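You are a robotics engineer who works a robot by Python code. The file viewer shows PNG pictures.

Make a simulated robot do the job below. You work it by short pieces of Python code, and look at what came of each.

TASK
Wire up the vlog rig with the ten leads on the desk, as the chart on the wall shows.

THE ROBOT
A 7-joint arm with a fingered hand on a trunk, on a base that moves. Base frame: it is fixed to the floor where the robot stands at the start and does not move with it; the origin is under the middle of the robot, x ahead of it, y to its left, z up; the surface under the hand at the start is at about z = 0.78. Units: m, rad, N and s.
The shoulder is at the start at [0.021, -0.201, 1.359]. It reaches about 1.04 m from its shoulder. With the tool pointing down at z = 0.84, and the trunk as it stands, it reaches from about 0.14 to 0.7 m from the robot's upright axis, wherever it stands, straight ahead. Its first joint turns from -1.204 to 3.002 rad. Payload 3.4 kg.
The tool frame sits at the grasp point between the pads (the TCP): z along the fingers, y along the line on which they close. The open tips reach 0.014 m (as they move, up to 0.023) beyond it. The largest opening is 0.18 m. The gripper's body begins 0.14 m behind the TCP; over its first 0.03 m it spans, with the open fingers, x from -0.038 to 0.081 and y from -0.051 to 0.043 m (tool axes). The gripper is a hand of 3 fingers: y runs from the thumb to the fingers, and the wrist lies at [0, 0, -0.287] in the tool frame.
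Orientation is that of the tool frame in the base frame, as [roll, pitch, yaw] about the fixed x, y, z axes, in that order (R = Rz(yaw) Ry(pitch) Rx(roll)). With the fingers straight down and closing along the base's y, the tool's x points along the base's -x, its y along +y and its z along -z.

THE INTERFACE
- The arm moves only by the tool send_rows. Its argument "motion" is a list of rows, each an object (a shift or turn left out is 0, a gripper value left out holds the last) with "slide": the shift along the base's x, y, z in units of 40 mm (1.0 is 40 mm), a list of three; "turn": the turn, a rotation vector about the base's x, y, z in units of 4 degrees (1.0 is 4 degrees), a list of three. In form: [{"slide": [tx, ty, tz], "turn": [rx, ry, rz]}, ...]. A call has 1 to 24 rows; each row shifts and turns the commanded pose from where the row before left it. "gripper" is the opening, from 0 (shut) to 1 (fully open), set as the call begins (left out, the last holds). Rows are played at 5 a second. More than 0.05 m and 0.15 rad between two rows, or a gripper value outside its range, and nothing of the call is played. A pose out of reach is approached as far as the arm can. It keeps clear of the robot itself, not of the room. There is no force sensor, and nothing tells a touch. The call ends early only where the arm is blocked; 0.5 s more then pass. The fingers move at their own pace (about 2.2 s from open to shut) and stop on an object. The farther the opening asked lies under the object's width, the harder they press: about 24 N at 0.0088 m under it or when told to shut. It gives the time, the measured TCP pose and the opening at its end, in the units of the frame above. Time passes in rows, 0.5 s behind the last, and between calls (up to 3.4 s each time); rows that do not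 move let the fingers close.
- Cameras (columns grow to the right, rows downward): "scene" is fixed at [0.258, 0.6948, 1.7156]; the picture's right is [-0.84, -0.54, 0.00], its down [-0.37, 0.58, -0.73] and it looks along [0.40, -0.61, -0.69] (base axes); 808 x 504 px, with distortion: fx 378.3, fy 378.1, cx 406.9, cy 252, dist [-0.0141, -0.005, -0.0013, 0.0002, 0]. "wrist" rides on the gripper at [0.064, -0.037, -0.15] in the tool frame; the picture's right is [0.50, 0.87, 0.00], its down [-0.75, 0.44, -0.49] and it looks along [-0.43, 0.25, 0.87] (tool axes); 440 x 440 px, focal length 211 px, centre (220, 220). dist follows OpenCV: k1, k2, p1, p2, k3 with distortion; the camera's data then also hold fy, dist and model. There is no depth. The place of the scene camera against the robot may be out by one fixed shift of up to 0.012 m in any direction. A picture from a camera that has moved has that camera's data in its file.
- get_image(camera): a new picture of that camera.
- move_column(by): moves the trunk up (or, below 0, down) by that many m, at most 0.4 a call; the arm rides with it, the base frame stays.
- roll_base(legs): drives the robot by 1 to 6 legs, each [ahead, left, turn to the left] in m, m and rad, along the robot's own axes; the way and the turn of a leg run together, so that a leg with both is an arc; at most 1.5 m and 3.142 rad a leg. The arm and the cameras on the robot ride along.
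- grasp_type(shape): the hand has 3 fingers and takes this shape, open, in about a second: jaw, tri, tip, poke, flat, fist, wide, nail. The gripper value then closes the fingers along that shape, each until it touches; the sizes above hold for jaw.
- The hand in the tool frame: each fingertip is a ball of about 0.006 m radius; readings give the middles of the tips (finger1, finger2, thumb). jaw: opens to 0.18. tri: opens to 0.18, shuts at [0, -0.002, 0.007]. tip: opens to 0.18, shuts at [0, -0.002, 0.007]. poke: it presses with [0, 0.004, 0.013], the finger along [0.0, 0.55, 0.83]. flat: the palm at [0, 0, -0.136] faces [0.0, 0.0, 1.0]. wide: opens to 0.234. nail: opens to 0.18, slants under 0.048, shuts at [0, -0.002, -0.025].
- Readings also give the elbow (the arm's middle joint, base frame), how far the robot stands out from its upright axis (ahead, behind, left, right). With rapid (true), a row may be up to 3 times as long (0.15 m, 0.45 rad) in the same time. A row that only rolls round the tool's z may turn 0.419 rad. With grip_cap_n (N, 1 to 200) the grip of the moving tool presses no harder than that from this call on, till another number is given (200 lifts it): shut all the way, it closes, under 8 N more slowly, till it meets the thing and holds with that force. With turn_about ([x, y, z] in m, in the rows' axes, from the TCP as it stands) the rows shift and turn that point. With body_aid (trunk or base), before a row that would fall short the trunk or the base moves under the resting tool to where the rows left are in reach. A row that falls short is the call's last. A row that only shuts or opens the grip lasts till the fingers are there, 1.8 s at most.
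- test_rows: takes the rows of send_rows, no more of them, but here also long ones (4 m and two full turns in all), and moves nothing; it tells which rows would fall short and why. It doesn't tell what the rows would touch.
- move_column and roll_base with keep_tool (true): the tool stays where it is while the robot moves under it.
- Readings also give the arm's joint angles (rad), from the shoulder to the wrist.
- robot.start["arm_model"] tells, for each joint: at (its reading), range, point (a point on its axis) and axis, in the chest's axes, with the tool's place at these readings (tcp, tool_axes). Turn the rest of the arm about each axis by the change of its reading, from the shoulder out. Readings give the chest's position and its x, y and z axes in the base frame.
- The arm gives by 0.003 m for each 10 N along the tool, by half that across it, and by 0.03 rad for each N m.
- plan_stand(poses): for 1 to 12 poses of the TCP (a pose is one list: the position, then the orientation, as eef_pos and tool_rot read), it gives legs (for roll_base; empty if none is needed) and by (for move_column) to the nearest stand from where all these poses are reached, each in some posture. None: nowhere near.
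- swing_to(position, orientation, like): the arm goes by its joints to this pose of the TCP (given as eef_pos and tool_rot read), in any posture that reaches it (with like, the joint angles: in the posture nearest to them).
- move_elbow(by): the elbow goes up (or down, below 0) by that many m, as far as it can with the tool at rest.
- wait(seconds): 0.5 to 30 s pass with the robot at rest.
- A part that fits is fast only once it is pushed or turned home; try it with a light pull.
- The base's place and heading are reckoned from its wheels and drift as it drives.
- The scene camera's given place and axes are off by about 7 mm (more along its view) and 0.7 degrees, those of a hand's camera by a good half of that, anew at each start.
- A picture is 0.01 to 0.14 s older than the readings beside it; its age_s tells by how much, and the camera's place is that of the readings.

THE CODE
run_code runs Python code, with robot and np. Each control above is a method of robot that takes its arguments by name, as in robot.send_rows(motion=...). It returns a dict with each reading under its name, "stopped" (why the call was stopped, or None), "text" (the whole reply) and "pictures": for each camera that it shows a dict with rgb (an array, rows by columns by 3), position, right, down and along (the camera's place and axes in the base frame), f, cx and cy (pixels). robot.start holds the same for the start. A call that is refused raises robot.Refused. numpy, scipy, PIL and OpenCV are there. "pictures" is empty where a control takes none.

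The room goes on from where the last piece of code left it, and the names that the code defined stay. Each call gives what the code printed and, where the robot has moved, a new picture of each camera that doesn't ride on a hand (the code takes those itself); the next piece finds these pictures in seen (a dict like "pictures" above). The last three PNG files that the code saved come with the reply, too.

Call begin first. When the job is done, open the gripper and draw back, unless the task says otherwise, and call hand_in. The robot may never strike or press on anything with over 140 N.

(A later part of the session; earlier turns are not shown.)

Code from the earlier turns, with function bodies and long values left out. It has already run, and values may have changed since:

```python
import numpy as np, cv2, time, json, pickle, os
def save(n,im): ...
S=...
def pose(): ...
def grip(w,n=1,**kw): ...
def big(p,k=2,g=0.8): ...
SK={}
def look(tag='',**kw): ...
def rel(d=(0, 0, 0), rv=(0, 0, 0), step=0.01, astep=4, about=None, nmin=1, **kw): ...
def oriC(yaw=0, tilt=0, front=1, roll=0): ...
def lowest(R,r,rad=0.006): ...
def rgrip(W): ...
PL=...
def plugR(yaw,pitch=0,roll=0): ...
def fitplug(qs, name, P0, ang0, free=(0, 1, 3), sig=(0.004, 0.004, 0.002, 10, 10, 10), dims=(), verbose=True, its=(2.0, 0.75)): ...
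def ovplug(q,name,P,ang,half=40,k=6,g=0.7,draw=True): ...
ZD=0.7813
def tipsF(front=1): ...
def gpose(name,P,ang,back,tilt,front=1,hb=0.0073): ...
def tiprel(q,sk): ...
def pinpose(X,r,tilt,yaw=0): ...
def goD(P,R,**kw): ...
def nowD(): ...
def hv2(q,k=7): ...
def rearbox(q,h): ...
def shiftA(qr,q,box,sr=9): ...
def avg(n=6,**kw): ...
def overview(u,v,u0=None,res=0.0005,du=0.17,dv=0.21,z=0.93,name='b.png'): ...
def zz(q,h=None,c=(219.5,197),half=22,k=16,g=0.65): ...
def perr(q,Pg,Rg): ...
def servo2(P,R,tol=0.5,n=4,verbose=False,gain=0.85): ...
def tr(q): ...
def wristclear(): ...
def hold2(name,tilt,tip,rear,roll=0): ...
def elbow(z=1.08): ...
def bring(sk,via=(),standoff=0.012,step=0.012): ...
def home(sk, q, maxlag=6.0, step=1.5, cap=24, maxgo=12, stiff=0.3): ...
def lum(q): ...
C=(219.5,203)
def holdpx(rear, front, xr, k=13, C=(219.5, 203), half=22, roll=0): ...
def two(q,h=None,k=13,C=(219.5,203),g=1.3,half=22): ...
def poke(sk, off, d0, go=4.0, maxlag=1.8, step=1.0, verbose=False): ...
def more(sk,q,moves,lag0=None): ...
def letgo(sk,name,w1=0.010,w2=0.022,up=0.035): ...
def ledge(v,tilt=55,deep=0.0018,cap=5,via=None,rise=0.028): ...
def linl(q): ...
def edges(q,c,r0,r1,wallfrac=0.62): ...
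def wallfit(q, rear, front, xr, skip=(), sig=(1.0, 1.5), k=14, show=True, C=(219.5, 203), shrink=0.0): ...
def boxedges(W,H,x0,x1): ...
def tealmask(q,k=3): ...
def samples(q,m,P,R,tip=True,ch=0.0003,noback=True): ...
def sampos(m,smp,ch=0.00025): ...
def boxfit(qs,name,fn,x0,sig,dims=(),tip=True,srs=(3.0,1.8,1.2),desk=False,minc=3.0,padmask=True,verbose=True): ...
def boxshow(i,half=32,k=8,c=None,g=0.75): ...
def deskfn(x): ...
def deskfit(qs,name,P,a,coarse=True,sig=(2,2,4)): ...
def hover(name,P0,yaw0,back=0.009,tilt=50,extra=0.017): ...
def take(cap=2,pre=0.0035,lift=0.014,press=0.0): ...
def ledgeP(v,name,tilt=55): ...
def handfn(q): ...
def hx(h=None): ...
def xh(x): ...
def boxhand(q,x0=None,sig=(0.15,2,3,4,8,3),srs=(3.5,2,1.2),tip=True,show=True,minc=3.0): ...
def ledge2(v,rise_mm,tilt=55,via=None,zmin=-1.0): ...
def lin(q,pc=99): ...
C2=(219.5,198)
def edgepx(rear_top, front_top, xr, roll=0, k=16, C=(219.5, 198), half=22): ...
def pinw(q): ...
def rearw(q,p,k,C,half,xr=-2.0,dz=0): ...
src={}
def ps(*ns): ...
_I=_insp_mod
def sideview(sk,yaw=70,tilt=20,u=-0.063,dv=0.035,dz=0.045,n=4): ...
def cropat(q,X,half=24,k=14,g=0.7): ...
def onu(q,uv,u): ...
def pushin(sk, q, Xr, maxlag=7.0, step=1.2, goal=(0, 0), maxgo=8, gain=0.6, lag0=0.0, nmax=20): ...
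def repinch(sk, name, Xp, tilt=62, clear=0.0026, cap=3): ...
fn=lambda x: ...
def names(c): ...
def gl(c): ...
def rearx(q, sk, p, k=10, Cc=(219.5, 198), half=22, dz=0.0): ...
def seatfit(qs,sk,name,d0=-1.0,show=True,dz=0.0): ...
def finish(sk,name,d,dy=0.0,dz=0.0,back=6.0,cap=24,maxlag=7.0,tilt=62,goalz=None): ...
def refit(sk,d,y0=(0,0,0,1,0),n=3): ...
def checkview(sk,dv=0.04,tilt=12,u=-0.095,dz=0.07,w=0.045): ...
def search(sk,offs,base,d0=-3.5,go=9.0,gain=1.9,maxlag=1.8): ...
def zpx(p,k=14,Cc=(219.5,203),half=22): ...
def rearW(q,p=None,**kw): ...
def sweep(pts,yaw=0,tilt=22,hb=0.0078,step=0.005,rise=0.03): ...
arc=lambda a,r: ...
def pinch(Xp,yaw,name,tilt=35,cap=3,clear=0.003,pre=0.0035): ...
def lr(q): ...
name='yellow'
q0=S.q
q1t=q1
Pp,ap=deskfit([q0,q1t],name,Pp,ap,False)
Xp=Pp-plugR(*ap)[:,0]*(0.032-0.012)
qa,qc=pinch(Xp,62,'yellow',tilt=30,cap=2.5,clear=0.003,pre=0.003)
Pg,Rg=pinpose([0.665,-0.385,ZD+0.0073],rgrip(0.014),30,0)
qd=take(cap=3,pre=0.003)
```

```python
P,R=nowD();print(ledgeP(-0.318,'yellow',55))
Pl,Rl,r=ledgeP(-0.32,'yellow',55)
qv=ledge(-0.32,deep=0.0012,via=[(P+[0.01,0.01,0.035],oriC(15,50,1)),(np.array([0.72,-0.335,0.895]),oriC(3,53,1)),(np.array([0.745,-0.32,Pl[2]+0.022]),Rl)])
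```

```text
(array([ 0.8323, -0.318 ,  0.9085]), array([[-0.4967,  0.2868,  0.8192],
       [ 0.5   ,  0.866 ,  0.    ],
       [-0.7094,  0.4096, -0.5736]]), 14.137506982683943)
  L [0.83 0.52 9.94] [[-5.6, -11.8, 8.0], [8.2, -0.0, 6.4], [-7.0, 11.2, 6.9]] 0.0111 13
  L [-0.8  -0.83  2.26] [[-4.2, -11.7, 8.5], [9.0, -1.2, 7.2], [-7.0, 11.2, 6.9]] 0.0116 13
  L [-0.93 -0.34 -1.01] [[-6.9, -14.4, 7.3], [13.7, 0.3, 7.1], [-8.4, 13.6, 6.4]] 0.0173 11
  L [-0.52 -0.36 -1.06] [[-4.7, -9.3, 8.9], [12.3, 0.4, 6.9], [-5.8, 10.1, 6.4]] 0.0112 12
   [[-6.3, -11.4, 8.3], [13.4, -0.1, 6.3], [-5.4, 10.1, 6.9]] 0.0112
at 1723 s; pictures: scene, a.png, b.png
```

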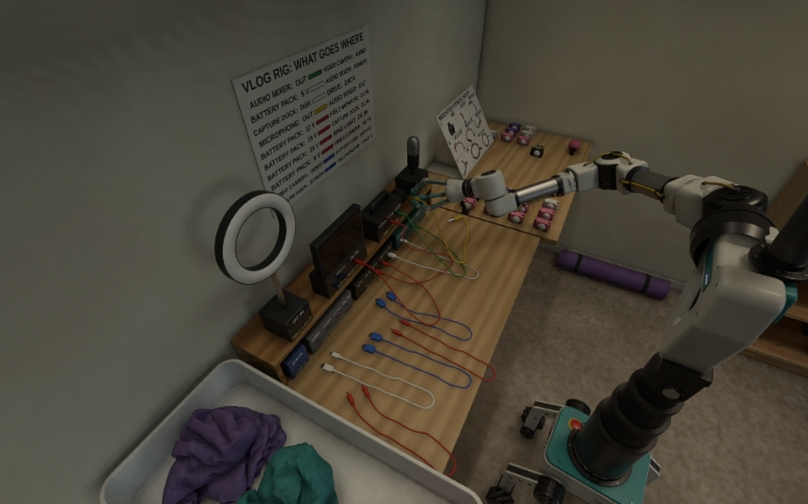

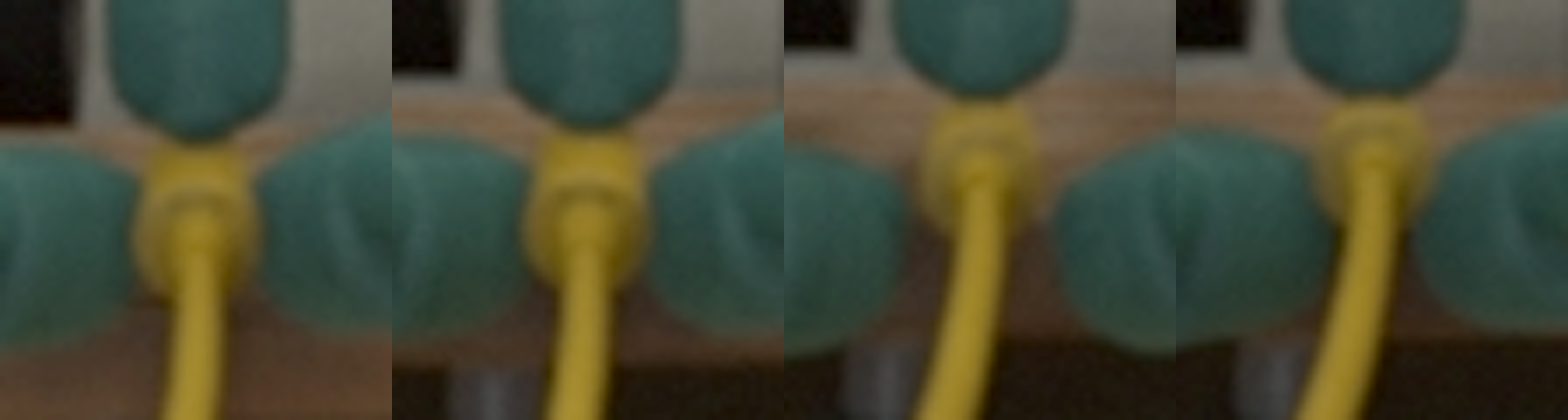

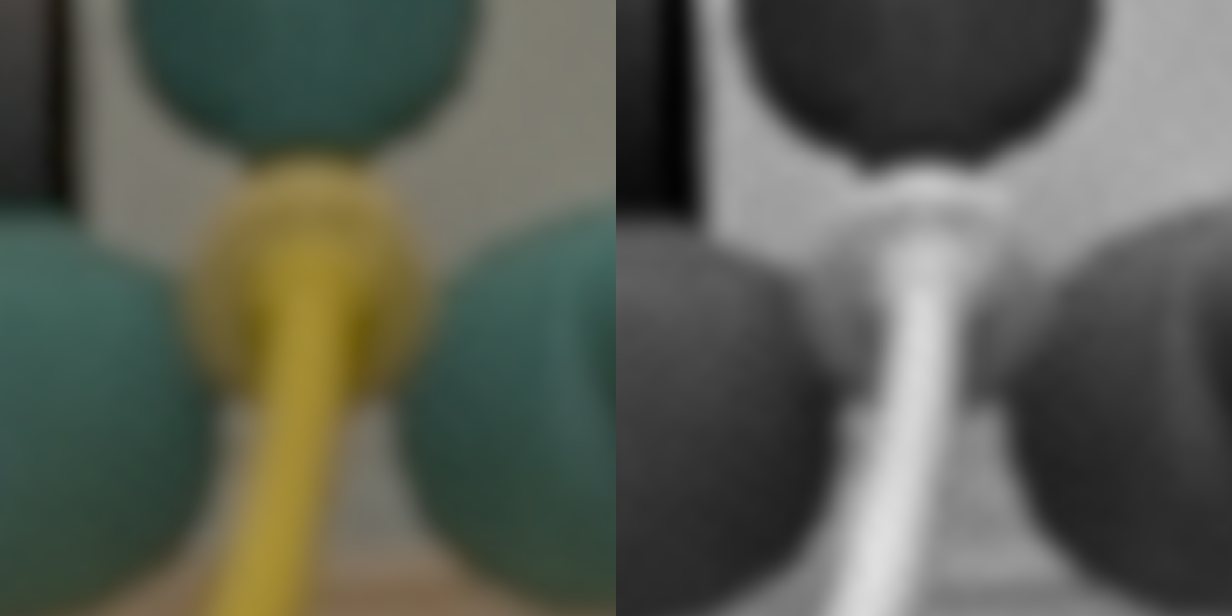

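```python
holdpx((311,292),(312,252),-9.0,k=14)
sk='mix.MIC';P,R=nowD();elbow()
qv=bring(sk,via=[(np.array([0.765,P[1],P[2]]),R),(np.array([0.76,-0.35,0.85]),R)],standoff=0.008);print(wristclear())
S.lag=0;q,d=poke(sk,(0.4,0),-4,go=11.0,maxlag=1.7)
save('a.png',np.hstack([zz(S.qw,S.h,c=C,k=11,half=25),zz(qv,S.h,c=C,k=11,half=25),zz(q,S.h,c=C,k=11,half=25)]));save('b.png',np.ascontiguousarray(big(q,2)[::-1,::-1]))
```

```text
tip [50.96 -0.73 -1.17] rear [-9.   -0.24 -3.18] ang [-0.47  1.92  0.  ]
  at [array([-8.14,  2.73,  1.2 ]), array([ 0.12, -0.2 , -0.12])] [[-5.9, -9.8, 7.4], [11.5, -0.3, 7.0], [-5.7, 11.0, 7.0]] 0.0115
(75, 0.86)
 poke (0.4, 0) -> [9.47 1.38 0.67] lag -1.55 -4.1/1.0(0.0,0.0) -3.8/1.7(-0.2,0.0) -2.1/1.0(0.5,-0.2) -1.5/1.5(-0.3,-0.8) -0.6/1.5(-0.1,-1.0) 2.6/-0.7(3.9,0.8) 3.0/-0.1(3.2,0.2) 3.1/0.8(3.8,0.2) 5.0/-0.1(nan,nan) 5.4/0.5(4.3,-0.6) 5.4/1.5(4.3,-0.7) 9.5/-1.5(nan,nan)
at 1737 s; pictures: scene, a.png, b.png
```

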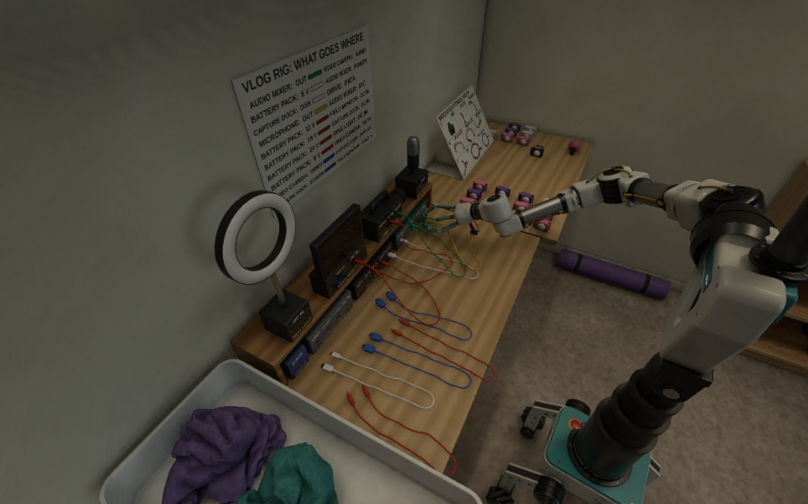

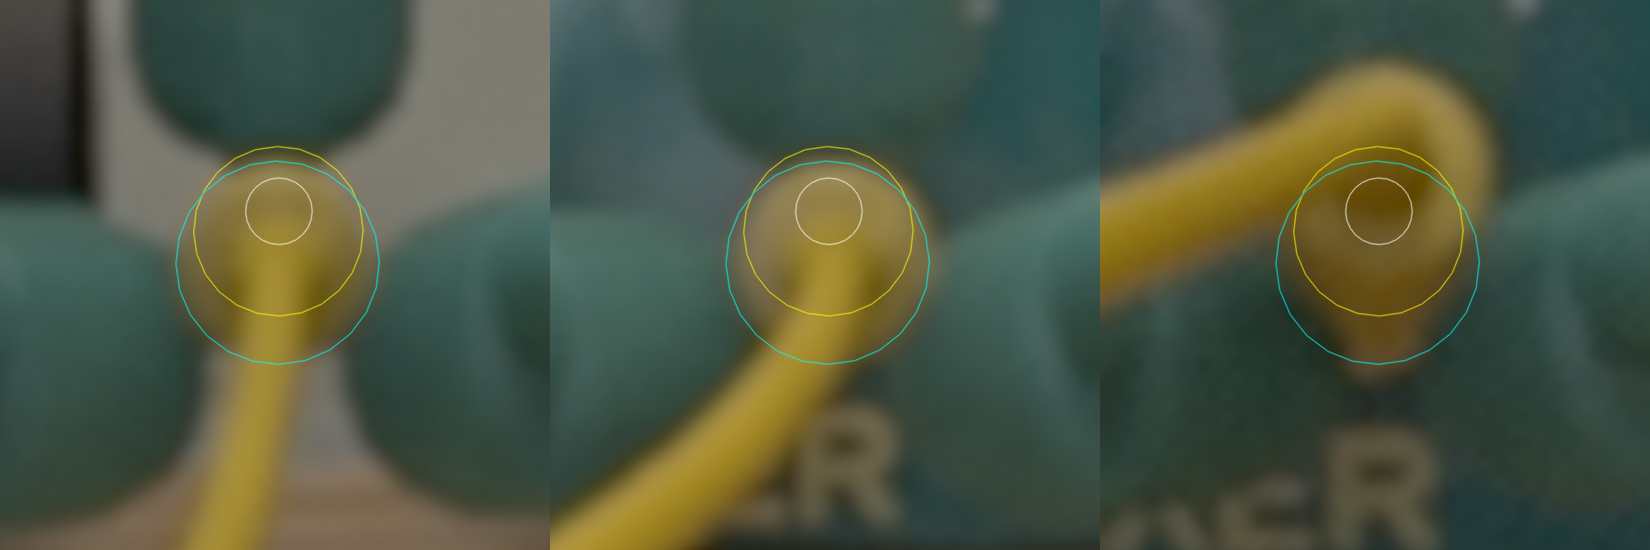

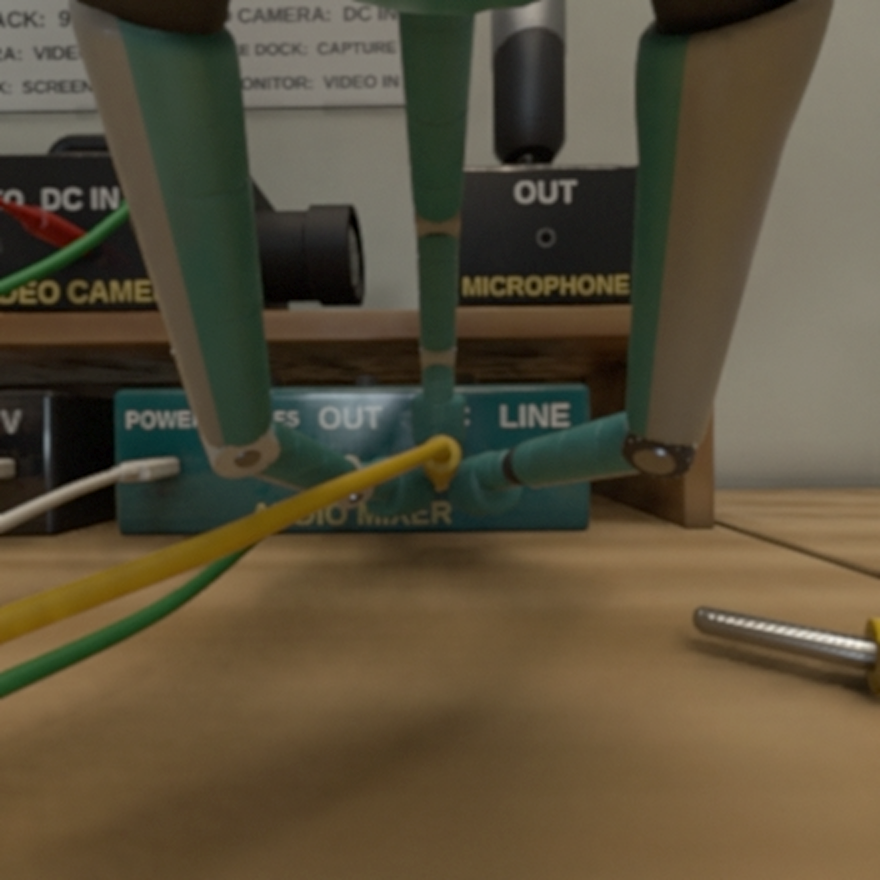

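```python
code=src['poke'].replace("if cmd-T[0]>maxlag: break","if cmd-T[0]>maxlag or not np.linalg.norm(sh[:2])<2.0: break")
open('lib15.py','a').write('\n'+code+'\n');exec(code);_PROTF['poke']=poke
grip(0.0,n=1,grip_cap_n=3);rel([-0.03,0,0.004],step=0.006)
Pg,Rg=pinpose([0.685,-0.362,ZD+0.0073],rgrip(0.014),58,0)
goD(Pg+[0,0,0.028],Rg,step=0.012);q=look();ims=[hv2(q)];print(lowest(*pose()))
Pg,Rg=pinpose([0.685,-0.362,ZD+0.0073],rgrip(0.014),52,0)
goD(Pg+[0,0,0.006],Rg,step=0.004);q=look();ims.append(hv2(q));print(perr(q,Pg,Rg),tipsF())
grip(0.030,n=3,grip_cap_n=3);q=look();ims.append(hv2(q));rel([0,0,0.025]);save('a.png',np.hstack(ims))
overview(0.66,-0.36)
```

```text
0.06391624265304485
(array([ 0.94, -1.1 ,  6.47]), array([-0.18, -0.32, -0.06])) [[-4.8, -8.2, 6.8], [10.3, -0.4, 5.8], [-5.0, 8.7, 6.8]]
at 1751 s; pictures: scene, a.png, b.png
```

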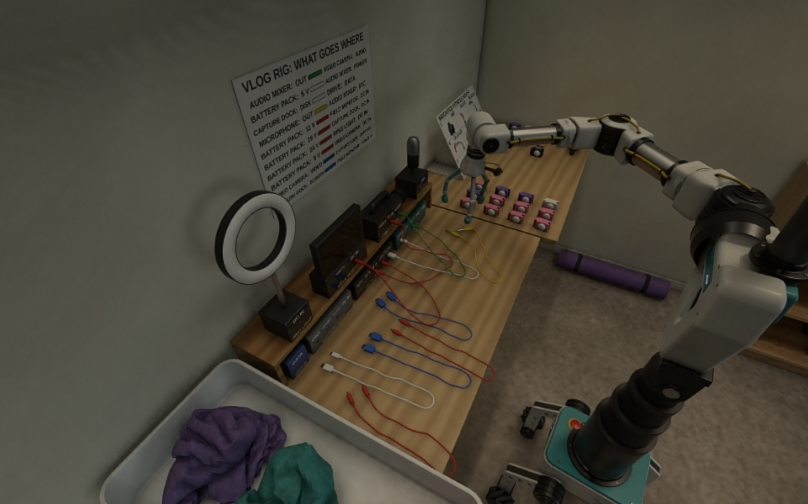

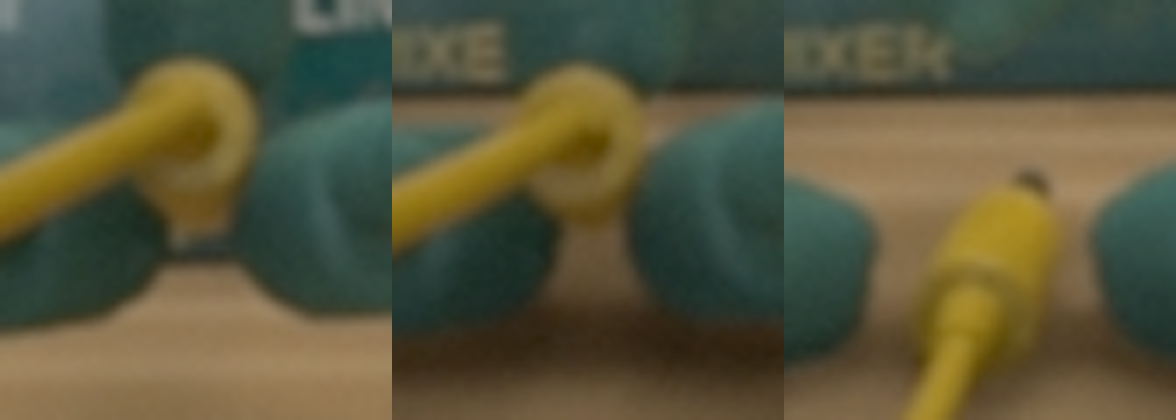

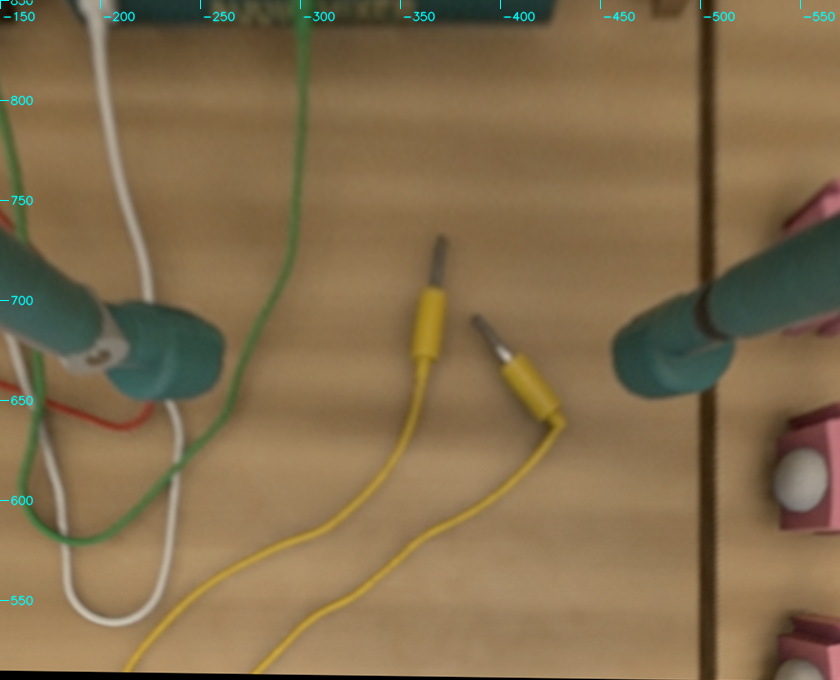

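```python
code='''
def relay(name,P0,yaw0,Xn,yawn,tilt=27,back=0.012,skew=0,cap=2.5,lift=0.005,via=()):
    m=PL[name];q0=S.q;P0=np.array([P0[0],P0[1],ZD+m['H']/2]);grip(m['W']+0.016,n=1,grip_cap_n=5)
    Pg,Rg=gpose(name,P0,(yaw0+skew,0,0),back,tilt);goD(Pg+[0,0,0.05],Rg);q1=look()
    Pp,ap=deskfit([q1],name,P0,np.array([yaw0,0,0.]));print(' plug',(Pp*1000).round(1),ap.round(1));im=ovplug(q1,name,Pp,ap,42,6)[::-1,::-1]
    Xp=Pp-plugR(*ap)[:,0]*(m['L']-back);qa,qc=pinch(Xp,ap[0]+skew,name,tilt=tilt,cap=cap,clear=0.003,pre=0.0035)
    rel([0,0,lift],step=0.003);qd=look()
    for x,yw in list(via)+[(Xn,yawn)]:
        Pg,Rg=pinpose([x[0],x[1],ZD+0.0073],rgrip(m['W']),tilt,yw);goD(Pg+[0,0,lift],Rg,step=0.008,astep=4)
    rel([0,0,-lift+0.001],step=0.003);qe=look();print(' down',tipsF());grip(m['W']+0.014,n=2,grip_cap_n=5);qf=look();rel([0,0,0.025])
    save('a.png',np.hstack([im]+[zz(x,None,c=C2,k=6,half=42) for x in (qc,qf)]))
'''
open('lib15.py','a').write(code);exec(code)
elbow();relay('yellow',(0.705,-0.367),-8,(0.742,-0.352),0,tilt=25)
```

```text
plug [ 701.  -366.5  788.3] [-8.6  0.   0. ]
 shut [0.67 0.69 0.53] [[-5.7, -12.1, 7.5], [14.3, -0.1, 7.4], [-6.4, 11.3, 7.2]] 0.0167
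 down [[-5.5, -9.7, 6.0], [9.2, -0.2, 5.7], [-6.6, 11.3, 7.5]]
at 1767 s; pictures: scene, a.png
```

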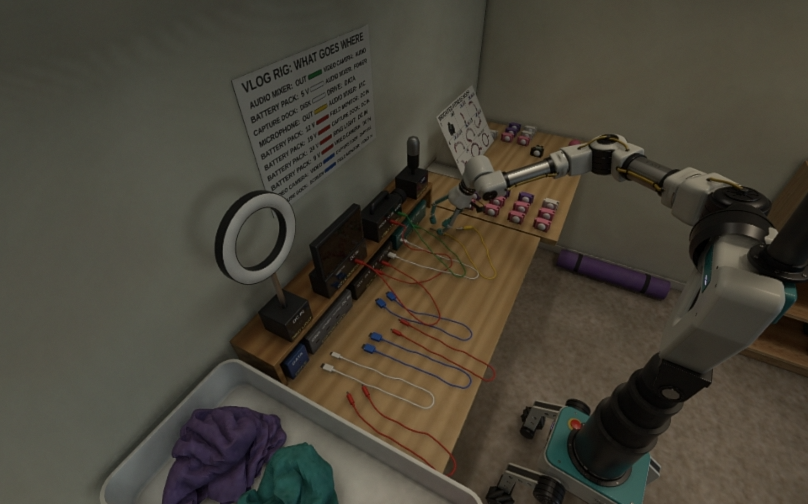

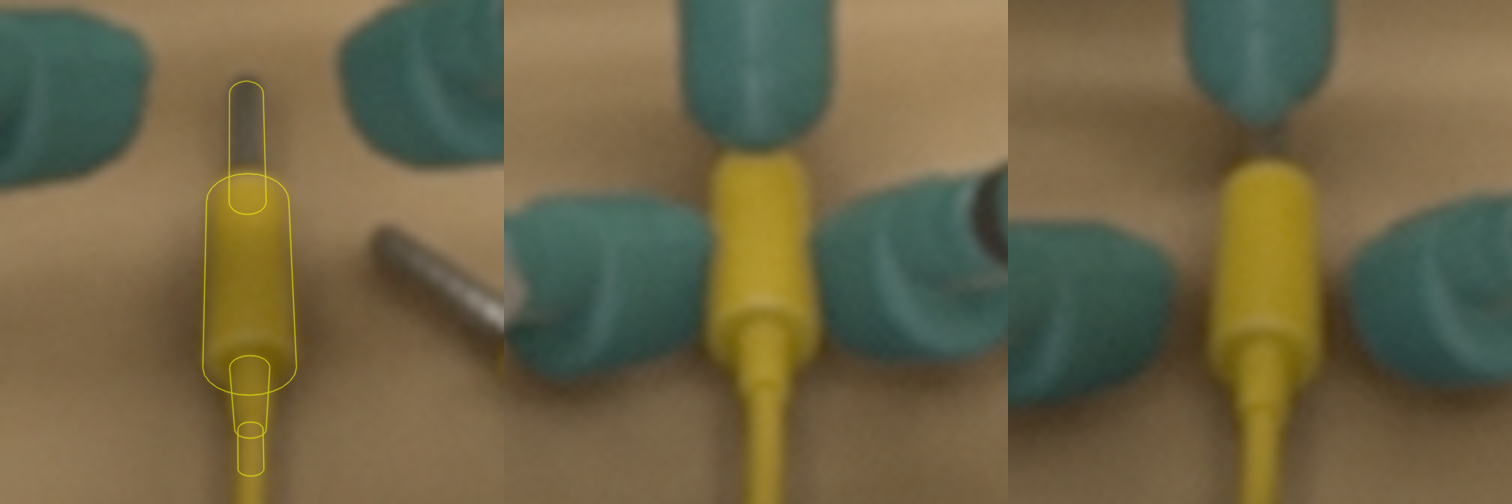

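```python
code=src['take'].replace("press=0.0)","press=0.0,under=0.009)").replace("wg-0.009","wg-under")
open('lib15.py','a').write('\n'+code+'\n');exec(code);_PROTF['take']=take
q1,q2=hover('yellow',(0.758,-0.352),0,back=0.016,tilt=48,extra=0.014)
qd=take(cap=4,pre=0.003,under=0.005)
```

```text
plug [ 756.4 -352.2  788.3] [-2.  0.  0.]
 shut [ 0.1  1.  -0.5] 0.0149 [[-5.4, -11.7, 7.2], [9.2, 0.5, 6.2], [-6.3, 11.6, 6.4]]
 lifted [-0.2  0.5 13.6] 0.0148 [[-5.4, -11.7, 7.2], [9.2, 0.5, 6.2], [-6.3, 11.6, 6.4]]
 on desk tip [ 44.47  -2.23 -10.2 ] rear [-15.48   0.17 -10.07] ang [-2.29 -0.13 -0.06] [ 0.4 -0.2  0. ]
 shift [-0.3  -0.41  0.96]
at 1776 s; pictures: scene, a.png, b.png
```

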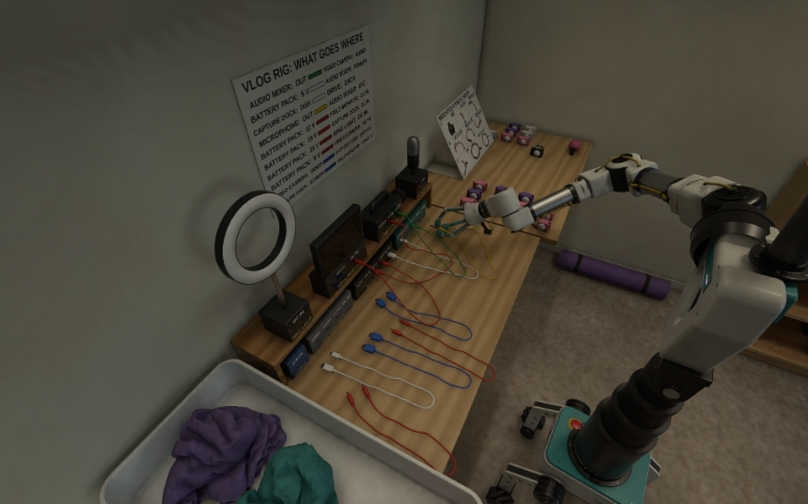

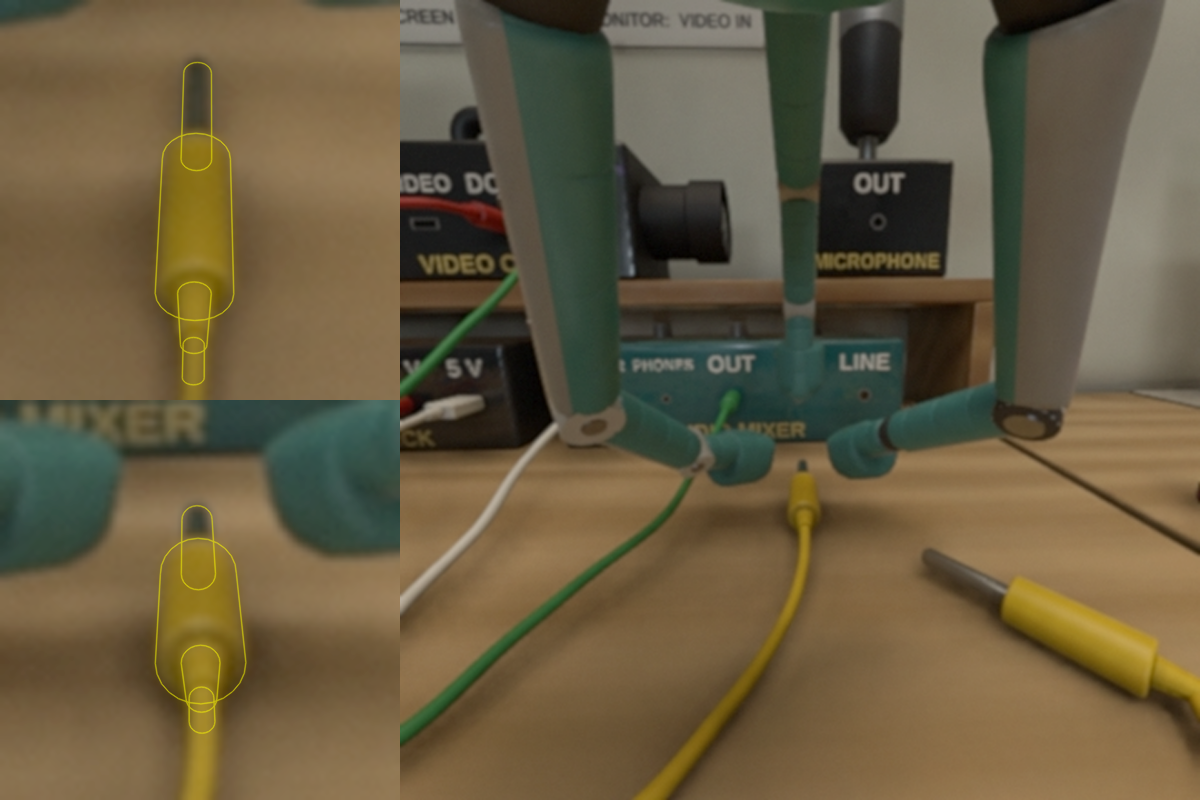

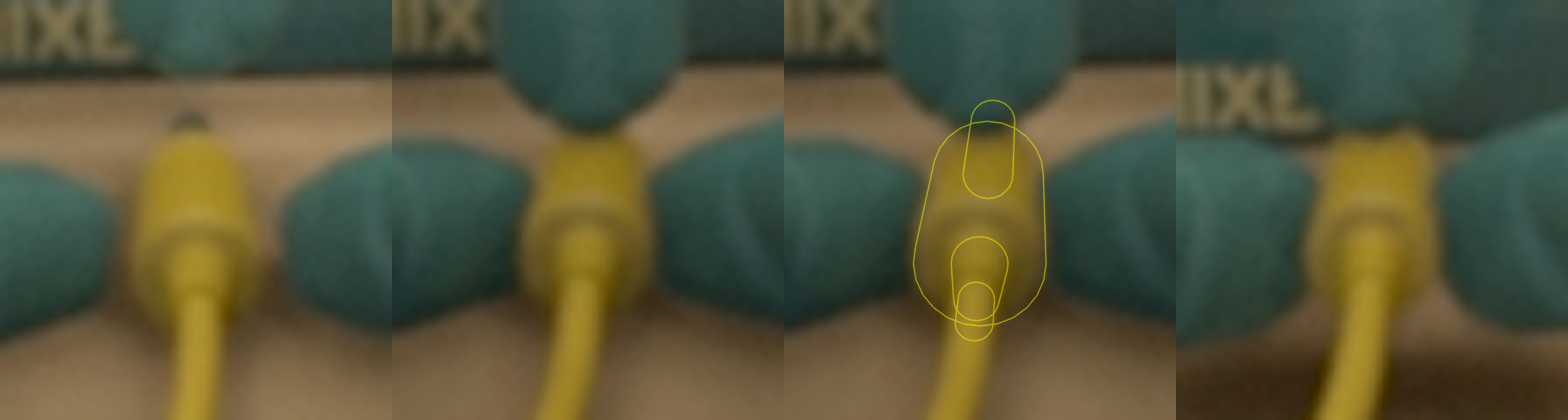

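```python
PL['yellow']['L']=0.0305;PL['yellow']['tl']=0.0295
hold2('yellow',48,(45.6,-1.6,-10.0),(-14.4,0.0,-10.0))
qv=bring(sk,via=[],standoff=0.007,step=0.008);print(shiftA(qd,qv,rearbox(qd,S.h),6))
save('a.png',np.hstack([zz(S.tq[1],S.h,c=C,k=11,half=25),zz(qd,S.h,c=C,k=11,half=25),zz(qv,S.h,c=C,k=11,half=25)]))
```

```text
at [array([-7.68,  0.61,  1.3 ]), array([0.02, 0.14, 0.03])] [[-5.4, -11.7, 7.2], [9.2, 0.5, 6.2], [-6.3, 11.6, 6.4]] 0.0148
[0.2821 0.097  0.9494]
at 1779 s; pictures: scene, a.png
```

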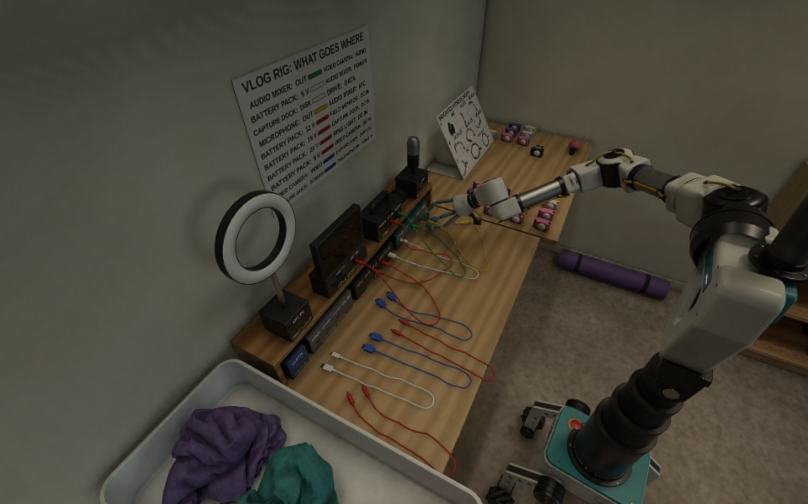

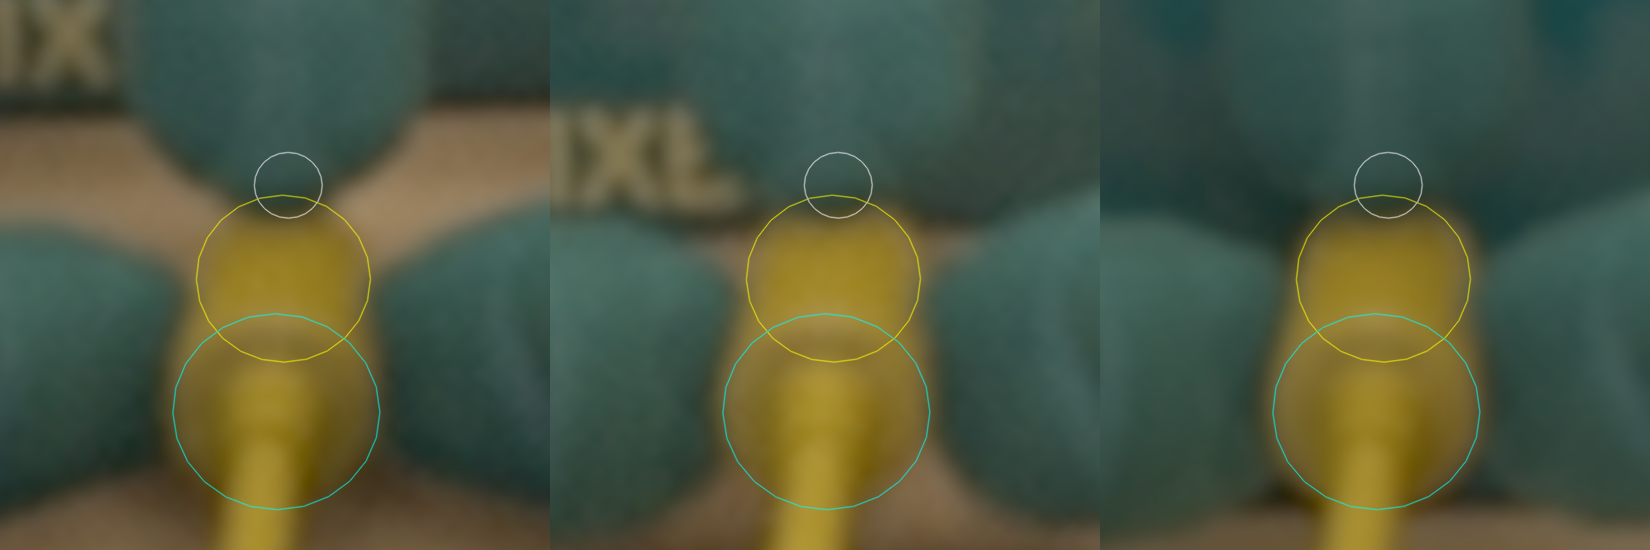

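```python
S.lag=0;q,d=poke(sk,(0.4,0.0),-3.5,go=14.0,maxlag=1.8)
save('a.png',np.hstack([zz(qv,S.h,c=C,k=11,half=25),zz(q,S.h,c=C,k=11,half=25)]));print(tipsF())
```

```text
poke (0.4, 0.0) -> [10.7   0.36  0.11] lag 1.20 -3.1/1.0(0.0,-0.0) -1.4/0.3(0.0,-0.1) -1.3/1.2(0.0,-0.1) 0.4/0.5(0.0,-0.1) 0.4/1.5(0.1,-0.2) 1.8/1.1(-0.2,-0.3) 2.9/1.0(-0.4,-0.4) 4.0/0.9(-0.4,-0.4) 5.7/0.2(-0.4,-0.7) 5.7/1.2(-0.4,-0.7) 8.0/-0.1(-0.5,-0.5) 8.4/0.5(-0.6,-0.8) 9.4/0.5(-0.5,-0.9) 10.1/0.8(-0.4,-1.8) 10.7/1.2(-0.1,-1.9)
[[-7.2, -11.0, 7.2], [6.9, -0.1, 4.6], [-6.3, 11.6, 6.4]]
at 1790 s; pictures: scene, a.png
```

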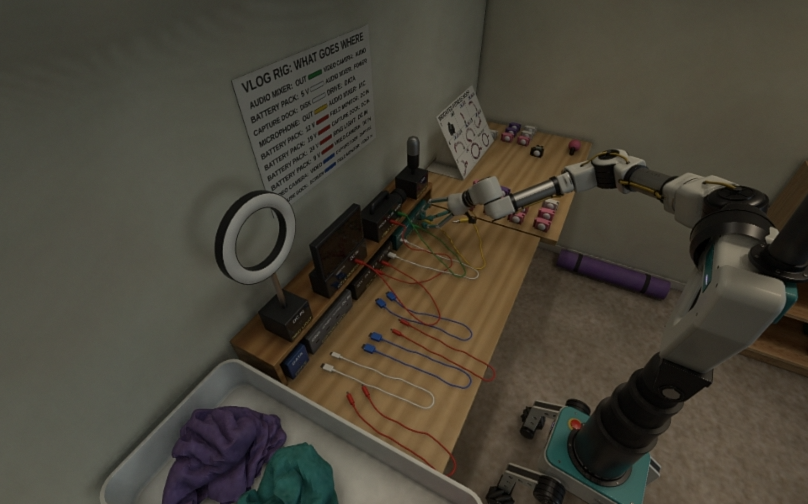

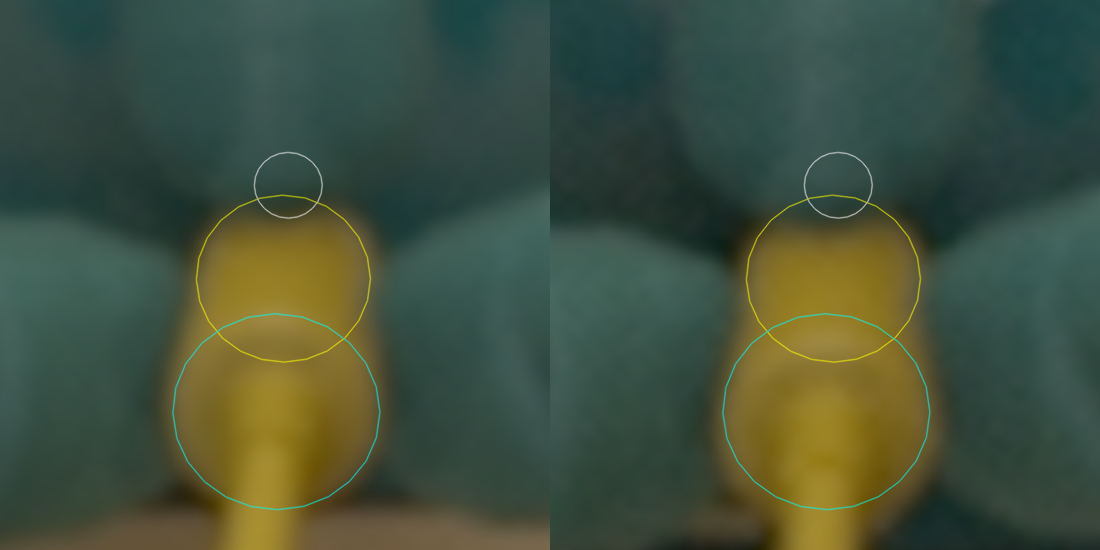

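```python
lag0=S.lag;wg=2*rgrip(0.014)-0.012
grip(wg-0.007,n=2,grip_cap_n=10);ref=look();box=rearbox(ref,S.h);T,a=tiprel(ref,sk);cmd=T[0]+lag0;print(T,shiftA(q,ref,box,5),tipsF())
for k in range(12):
    c=np.clip((np.array([0.4,0.4])-T[1:])*0.5,-0.4,0.4)
    rel(np.r_[1.5,c]/1000);cmd+=1.5;q=look();T,a=tiprel(q,sk);sh=shiftA(ref,q,box,6);print(T.round(2),'lag %.2f'%(cmd-T[0]),sh.round(2),tipsF())
    if cmd-T[0]>3.5 or not np.linalg.norm(sh[:2])<3 or T[0]>23: break
S.lag=cmd-T[0]
save('a.png',np.hstack([zz(ref,S.h,c=C2,k=11,half=25),zz(q,S.h,c=C2,k=11,half=25)]))
```

```text
[11.1433  0.8066  1.3511] [ 0.394  -1.2026  0.9614] [[-6.5, -10.3, 7.4], [5.1, 0.4, 3.6], [-5.8, 10.0, 5.8]]
[11.93  0.35  1.27] lag 1.92 [-0.18 -2.08  0.99] [[-4.6, -10.2, 7.8], [3.0, -0.4, 3.7], [-5.8, 10.0, 5.8]]
[12.16  0.8   1.25] lag 3.18 [-0.59 -2.56  0.97] [[-6.2, -10.5, 6.9], [2.7, 0.7, 3.1], [-5.8, 10.0, 5.8]]
[13.52  0.75  1.28] lag 3.33 [-0.75 -4.    0.98] [[-7.5, -10.2, 7.6], [2.0, 0.1, 2.8], [-5.8, 10.0, 5.8]]
at 1792 s; pictures: scene, a.png
```

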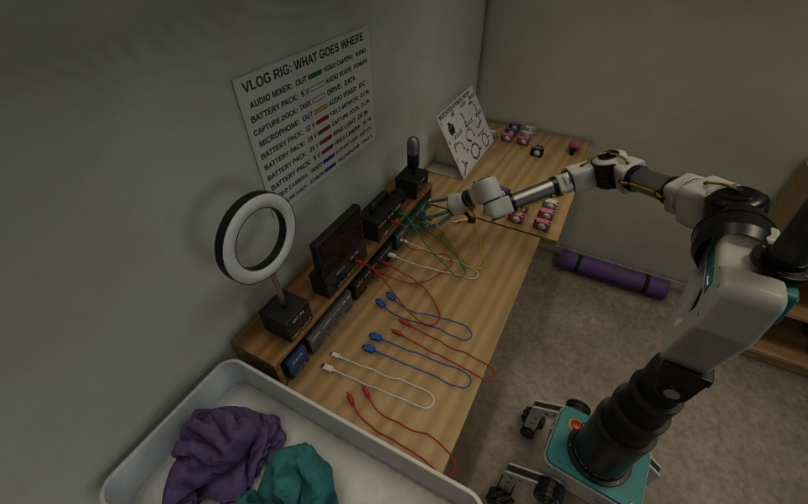

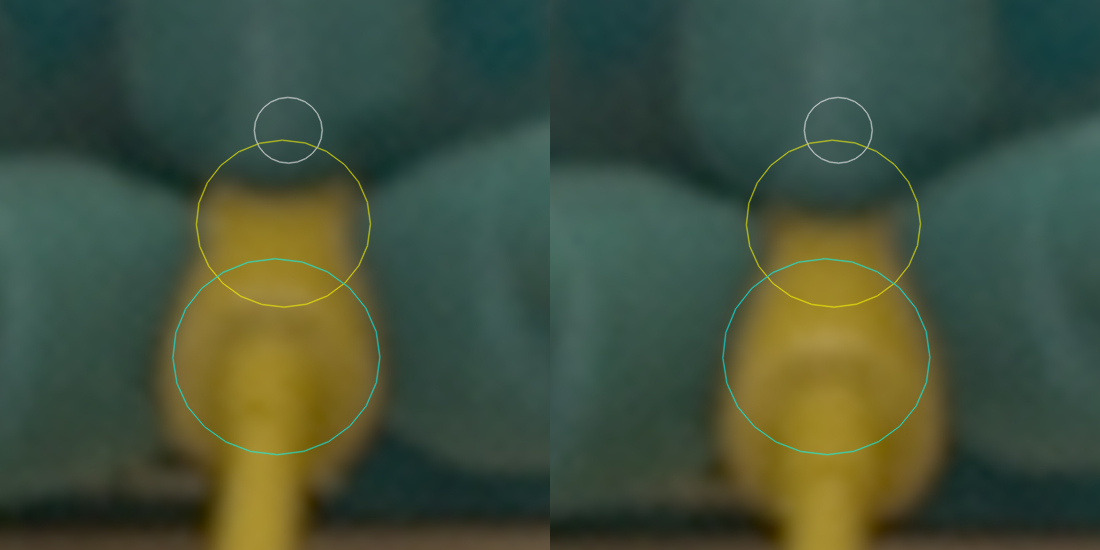

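```python
rel([-(S.lag-0.8)/1000,0,-0.001]);grip(0.014+0.010,n=3,grip_cap_n=5);qa=avg(3)
rel([-0.012,0,0.016],step=0.006);qb=avg(3)
qs1=sideview(sk,55,25,u=-0.075,dv=0.03,dz=0.05)
Pp,ap=fitplug([qb,qs1],'yellow',SK[sk]+[-0.021,0,0],np.array([0,3,0.]),verbose=False) if False else (SK[sk]+[-0.021,0,0],np.zeros(3))
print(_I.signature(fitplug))
save('a.png',np.hstack([zz(qa,None,c=C2,k=10,half=28),ovplug(qb,'yellow',Pp,ap,40,7)[::-1,::-1],ovplug(qs1,'yellow',Pp,ap,56,5)[::-1,::-1]]))
```

```text
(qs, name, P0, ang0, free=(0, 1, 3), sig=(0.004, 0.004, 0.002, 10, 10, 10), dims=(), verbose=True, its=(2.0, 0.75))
at 1800 s; pictures: scene, a.png
```

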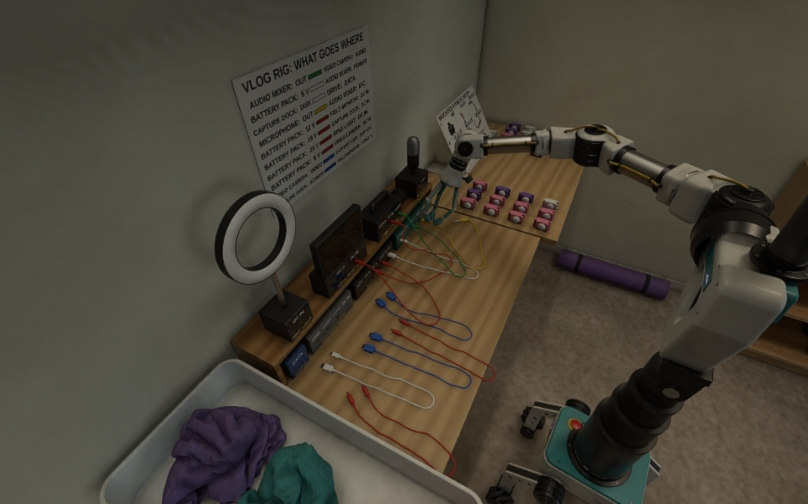

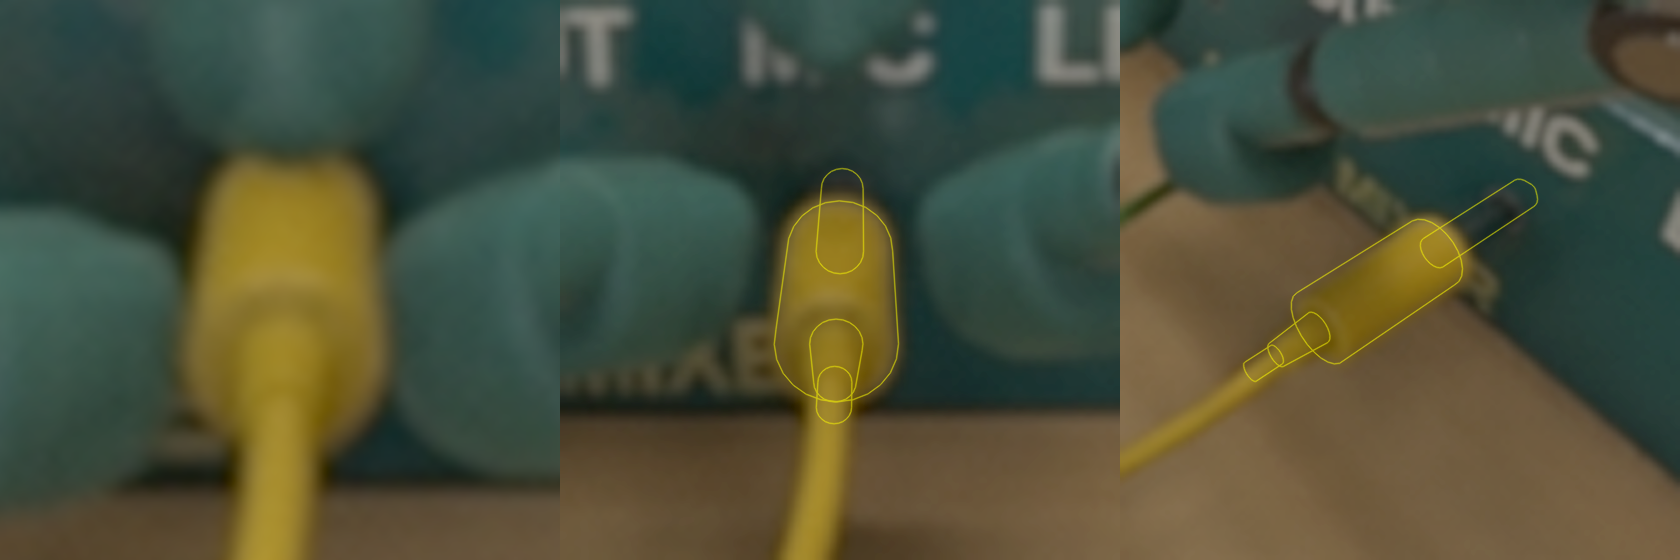

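```python
Pp,ap=fitplug([qb,qs1],'yellow',SK[sk]+[-0.0195,0,0],np.array([0,0,0.]),free=(0,1,2,3,4),sig=(0.004,0.001,0.001,4,4,4));print((Pp-SK[sk])*1000,ap)
elbow();rel([-0.03,-0.02,0],step=0.012)
Xp=Pp-plugR(*ap)[:,0]*(0.0305-0.007)+[0,0,-0.0048];print((Xp-SK[sk])*1000)
q=repinch(sk,'yellow',Xp,clear=0.003);qo=look()
grip(0,n=7,grip_cap_n=3);q1=look();print(perr(q1,*S.Pg)[0],tipsF())
save('a.png',np.hstack([zz(x,None,c=C,k=14) for x in (qo,q1)]))
```

```text
fit yellow [ 819.81 -353.3   815.41   -0.75    1.75    0.  ]  rms 0.148
[-18.5255   0.2387  -1.576 ] [-0.7506  1.7455  0.    ]
[-42.0126   0.5464  -7.0918]
  at (array([-0.25,  0.13, -0.34]), array([-0.14,  0.11,  0.05])) [[-9.7, -16.0, 7.2], [19.1, 0.5, 6.8], [-9.4, 16.4, 6.7]]
[-0.32  0.2  -0.35] [[-6.3, -10.5, 7.0], [12.7, 1.0, 7.2], [-6.4, 11.3, 7.0]]
at 1811 s; pictures: scene, a.png
```

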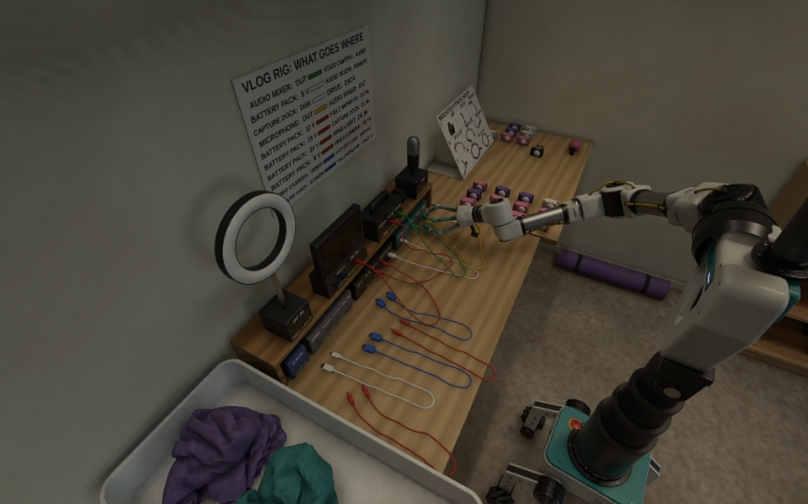

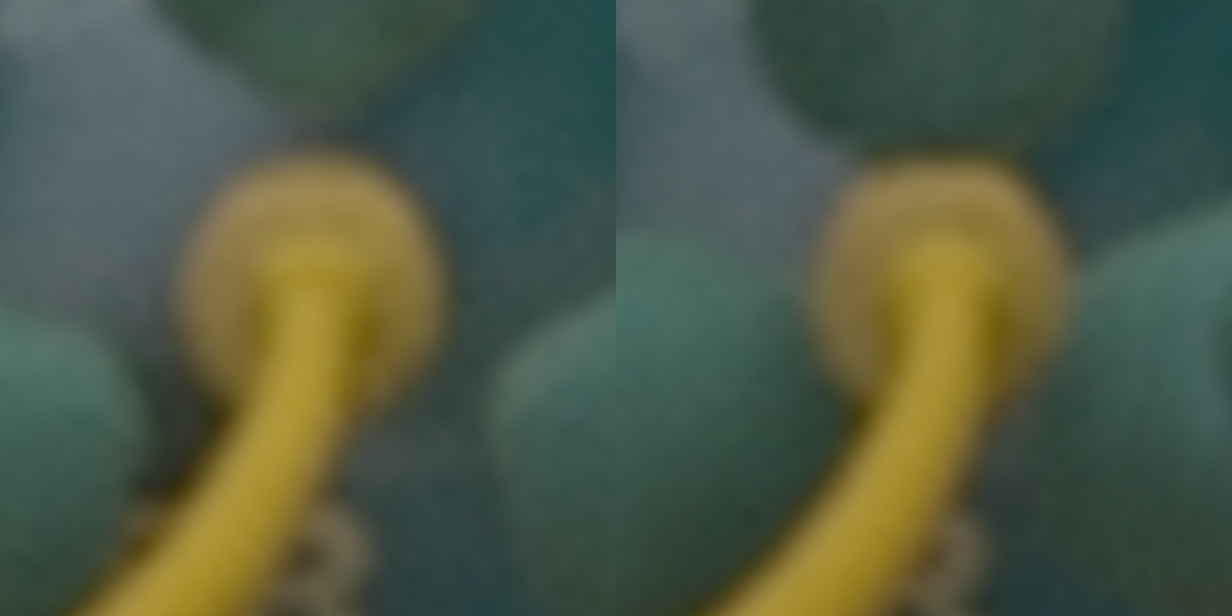

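```python
ur=SK[sk][0]-0.049
print('free',(onu(qo,zpx((312,294)),ur)-SK[sk])*1000)
grip(0,n=3,grip_cap_n=16);q2=avg(3);print(tipsF())
uv=zpx((326,292));s=shiftA(q1,q2,(int(uv[0])-9,int(uv[1])-3,int(uv[0])+10,int(uv[1])+11),5);Xr=onu(q2,uv+s[:2],ur);print(s,(Xr-SK[sk])*1000)
q=pushin(sk,q2,Xr,maxlag=6.0,goal=(0.3,-0.2),maxgo=23,step=1.5)
print(tipsF());tr(q);save('a.png',np.hstack([zz(x,None,c=C,k=14) for x in (q2,q)]))
```

```text
free [-49.       0.3428  -1.0502]
[[-5.4, -9.2, 7.2], [12.3, -0.1, 6.5], [-5.2, 9.6, 6.7]]
[0.8198 0.8986 0.991 ] [-49.       0.669    0.5917]
   rear [-48.87   0.29   0.1 ] lag 1.37 adv 0.13 [-0.06 -0.21  1.  ] 0.0141 10
   rear [-47.62   0.04   0.26] lag 1.62 adv 1.25 [-0.12 -0.3   1.  ] 0.0142 10
   rear [-45.72   0.39  -0.38] lag 1.22 adv 1.90 [ 0.  -0.4  1. ] 0.0142 11
   rear [-43.96  -0.12  -0.31] lag 0.96 adv 1.76 [-0.54 -0.31  0.99] 0.0138 11
   rear [-42.65  -0.04  -0.15] lag 1.15 adv 1.31 [-0.48 -0.28  0.99] 0.0138 12
   rear [-41.71   0.08  -0.46] lag 1.71 adv 0.94 [-0.49 -0.31  0.99] 0.0139 13
   rear [-40.73  -0.15  -0.39] lag 2.23 adv 0.98 [-0.6  -0.65  0.99] 0.0139 13
   rear [-40.34   0.21  -0.47] lag 3.34 adv 0.38 [-0.58 -0.7   0.99] 0.0142 13
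   rear [-39.53   0.43  -0.38] lag 4.03 adv 0.81 [-0.62 -0.76  0.99] 0.0141 12
   rear [-36.73   0.42  -0.06] lag 2.73 adv 2.80 [-0.73 -0.58  0.99] 0.0141 11
   SNAP
   rear [-35.58   0.46  -0.27] lag 3.08 adv 1.15 [-0.79 -0.55  0.99] 0.0141 12
   rear [-34.08   0.52   0.1 ] lag 3.08 adv 1.50 [-0.71 -0.48  0.99] 0.0141 11
   rear [-32.71   0.4   -0.07] lag 3.21 adv 1.37 [-0.78 -0.5   0.99] 0.0141 12
   rear [-31.13   0.33  -0.05] lag 3.13 adv 1.58 [-0.73 -0.49  0.99] 0.0141 11
   rear [-29.34   0.24   0.37] lag 2.84 adv 1.79 [-0.84 -0.19  1.  ] 0.0142 11
   rear [-28.56  -0.18   0.55] lag 3.56 adv 0.78 [-1.   -0.21  1.  ] 0.0145 11
[[-5.4, -7.8, 5.7], [12.0, -0.4, 5.9], [-5.2, 9.6, 6.7]]
  c [-18.9   1.    0.5] [-0.3  0.5 -0.1] [[-5.4, -7.8, 5.7], [12.0, -0.4, 5.9], [-5.2, 9.6, 6.7]] 0.0145 11
at 1823 s; pictures: scene, a.png
```

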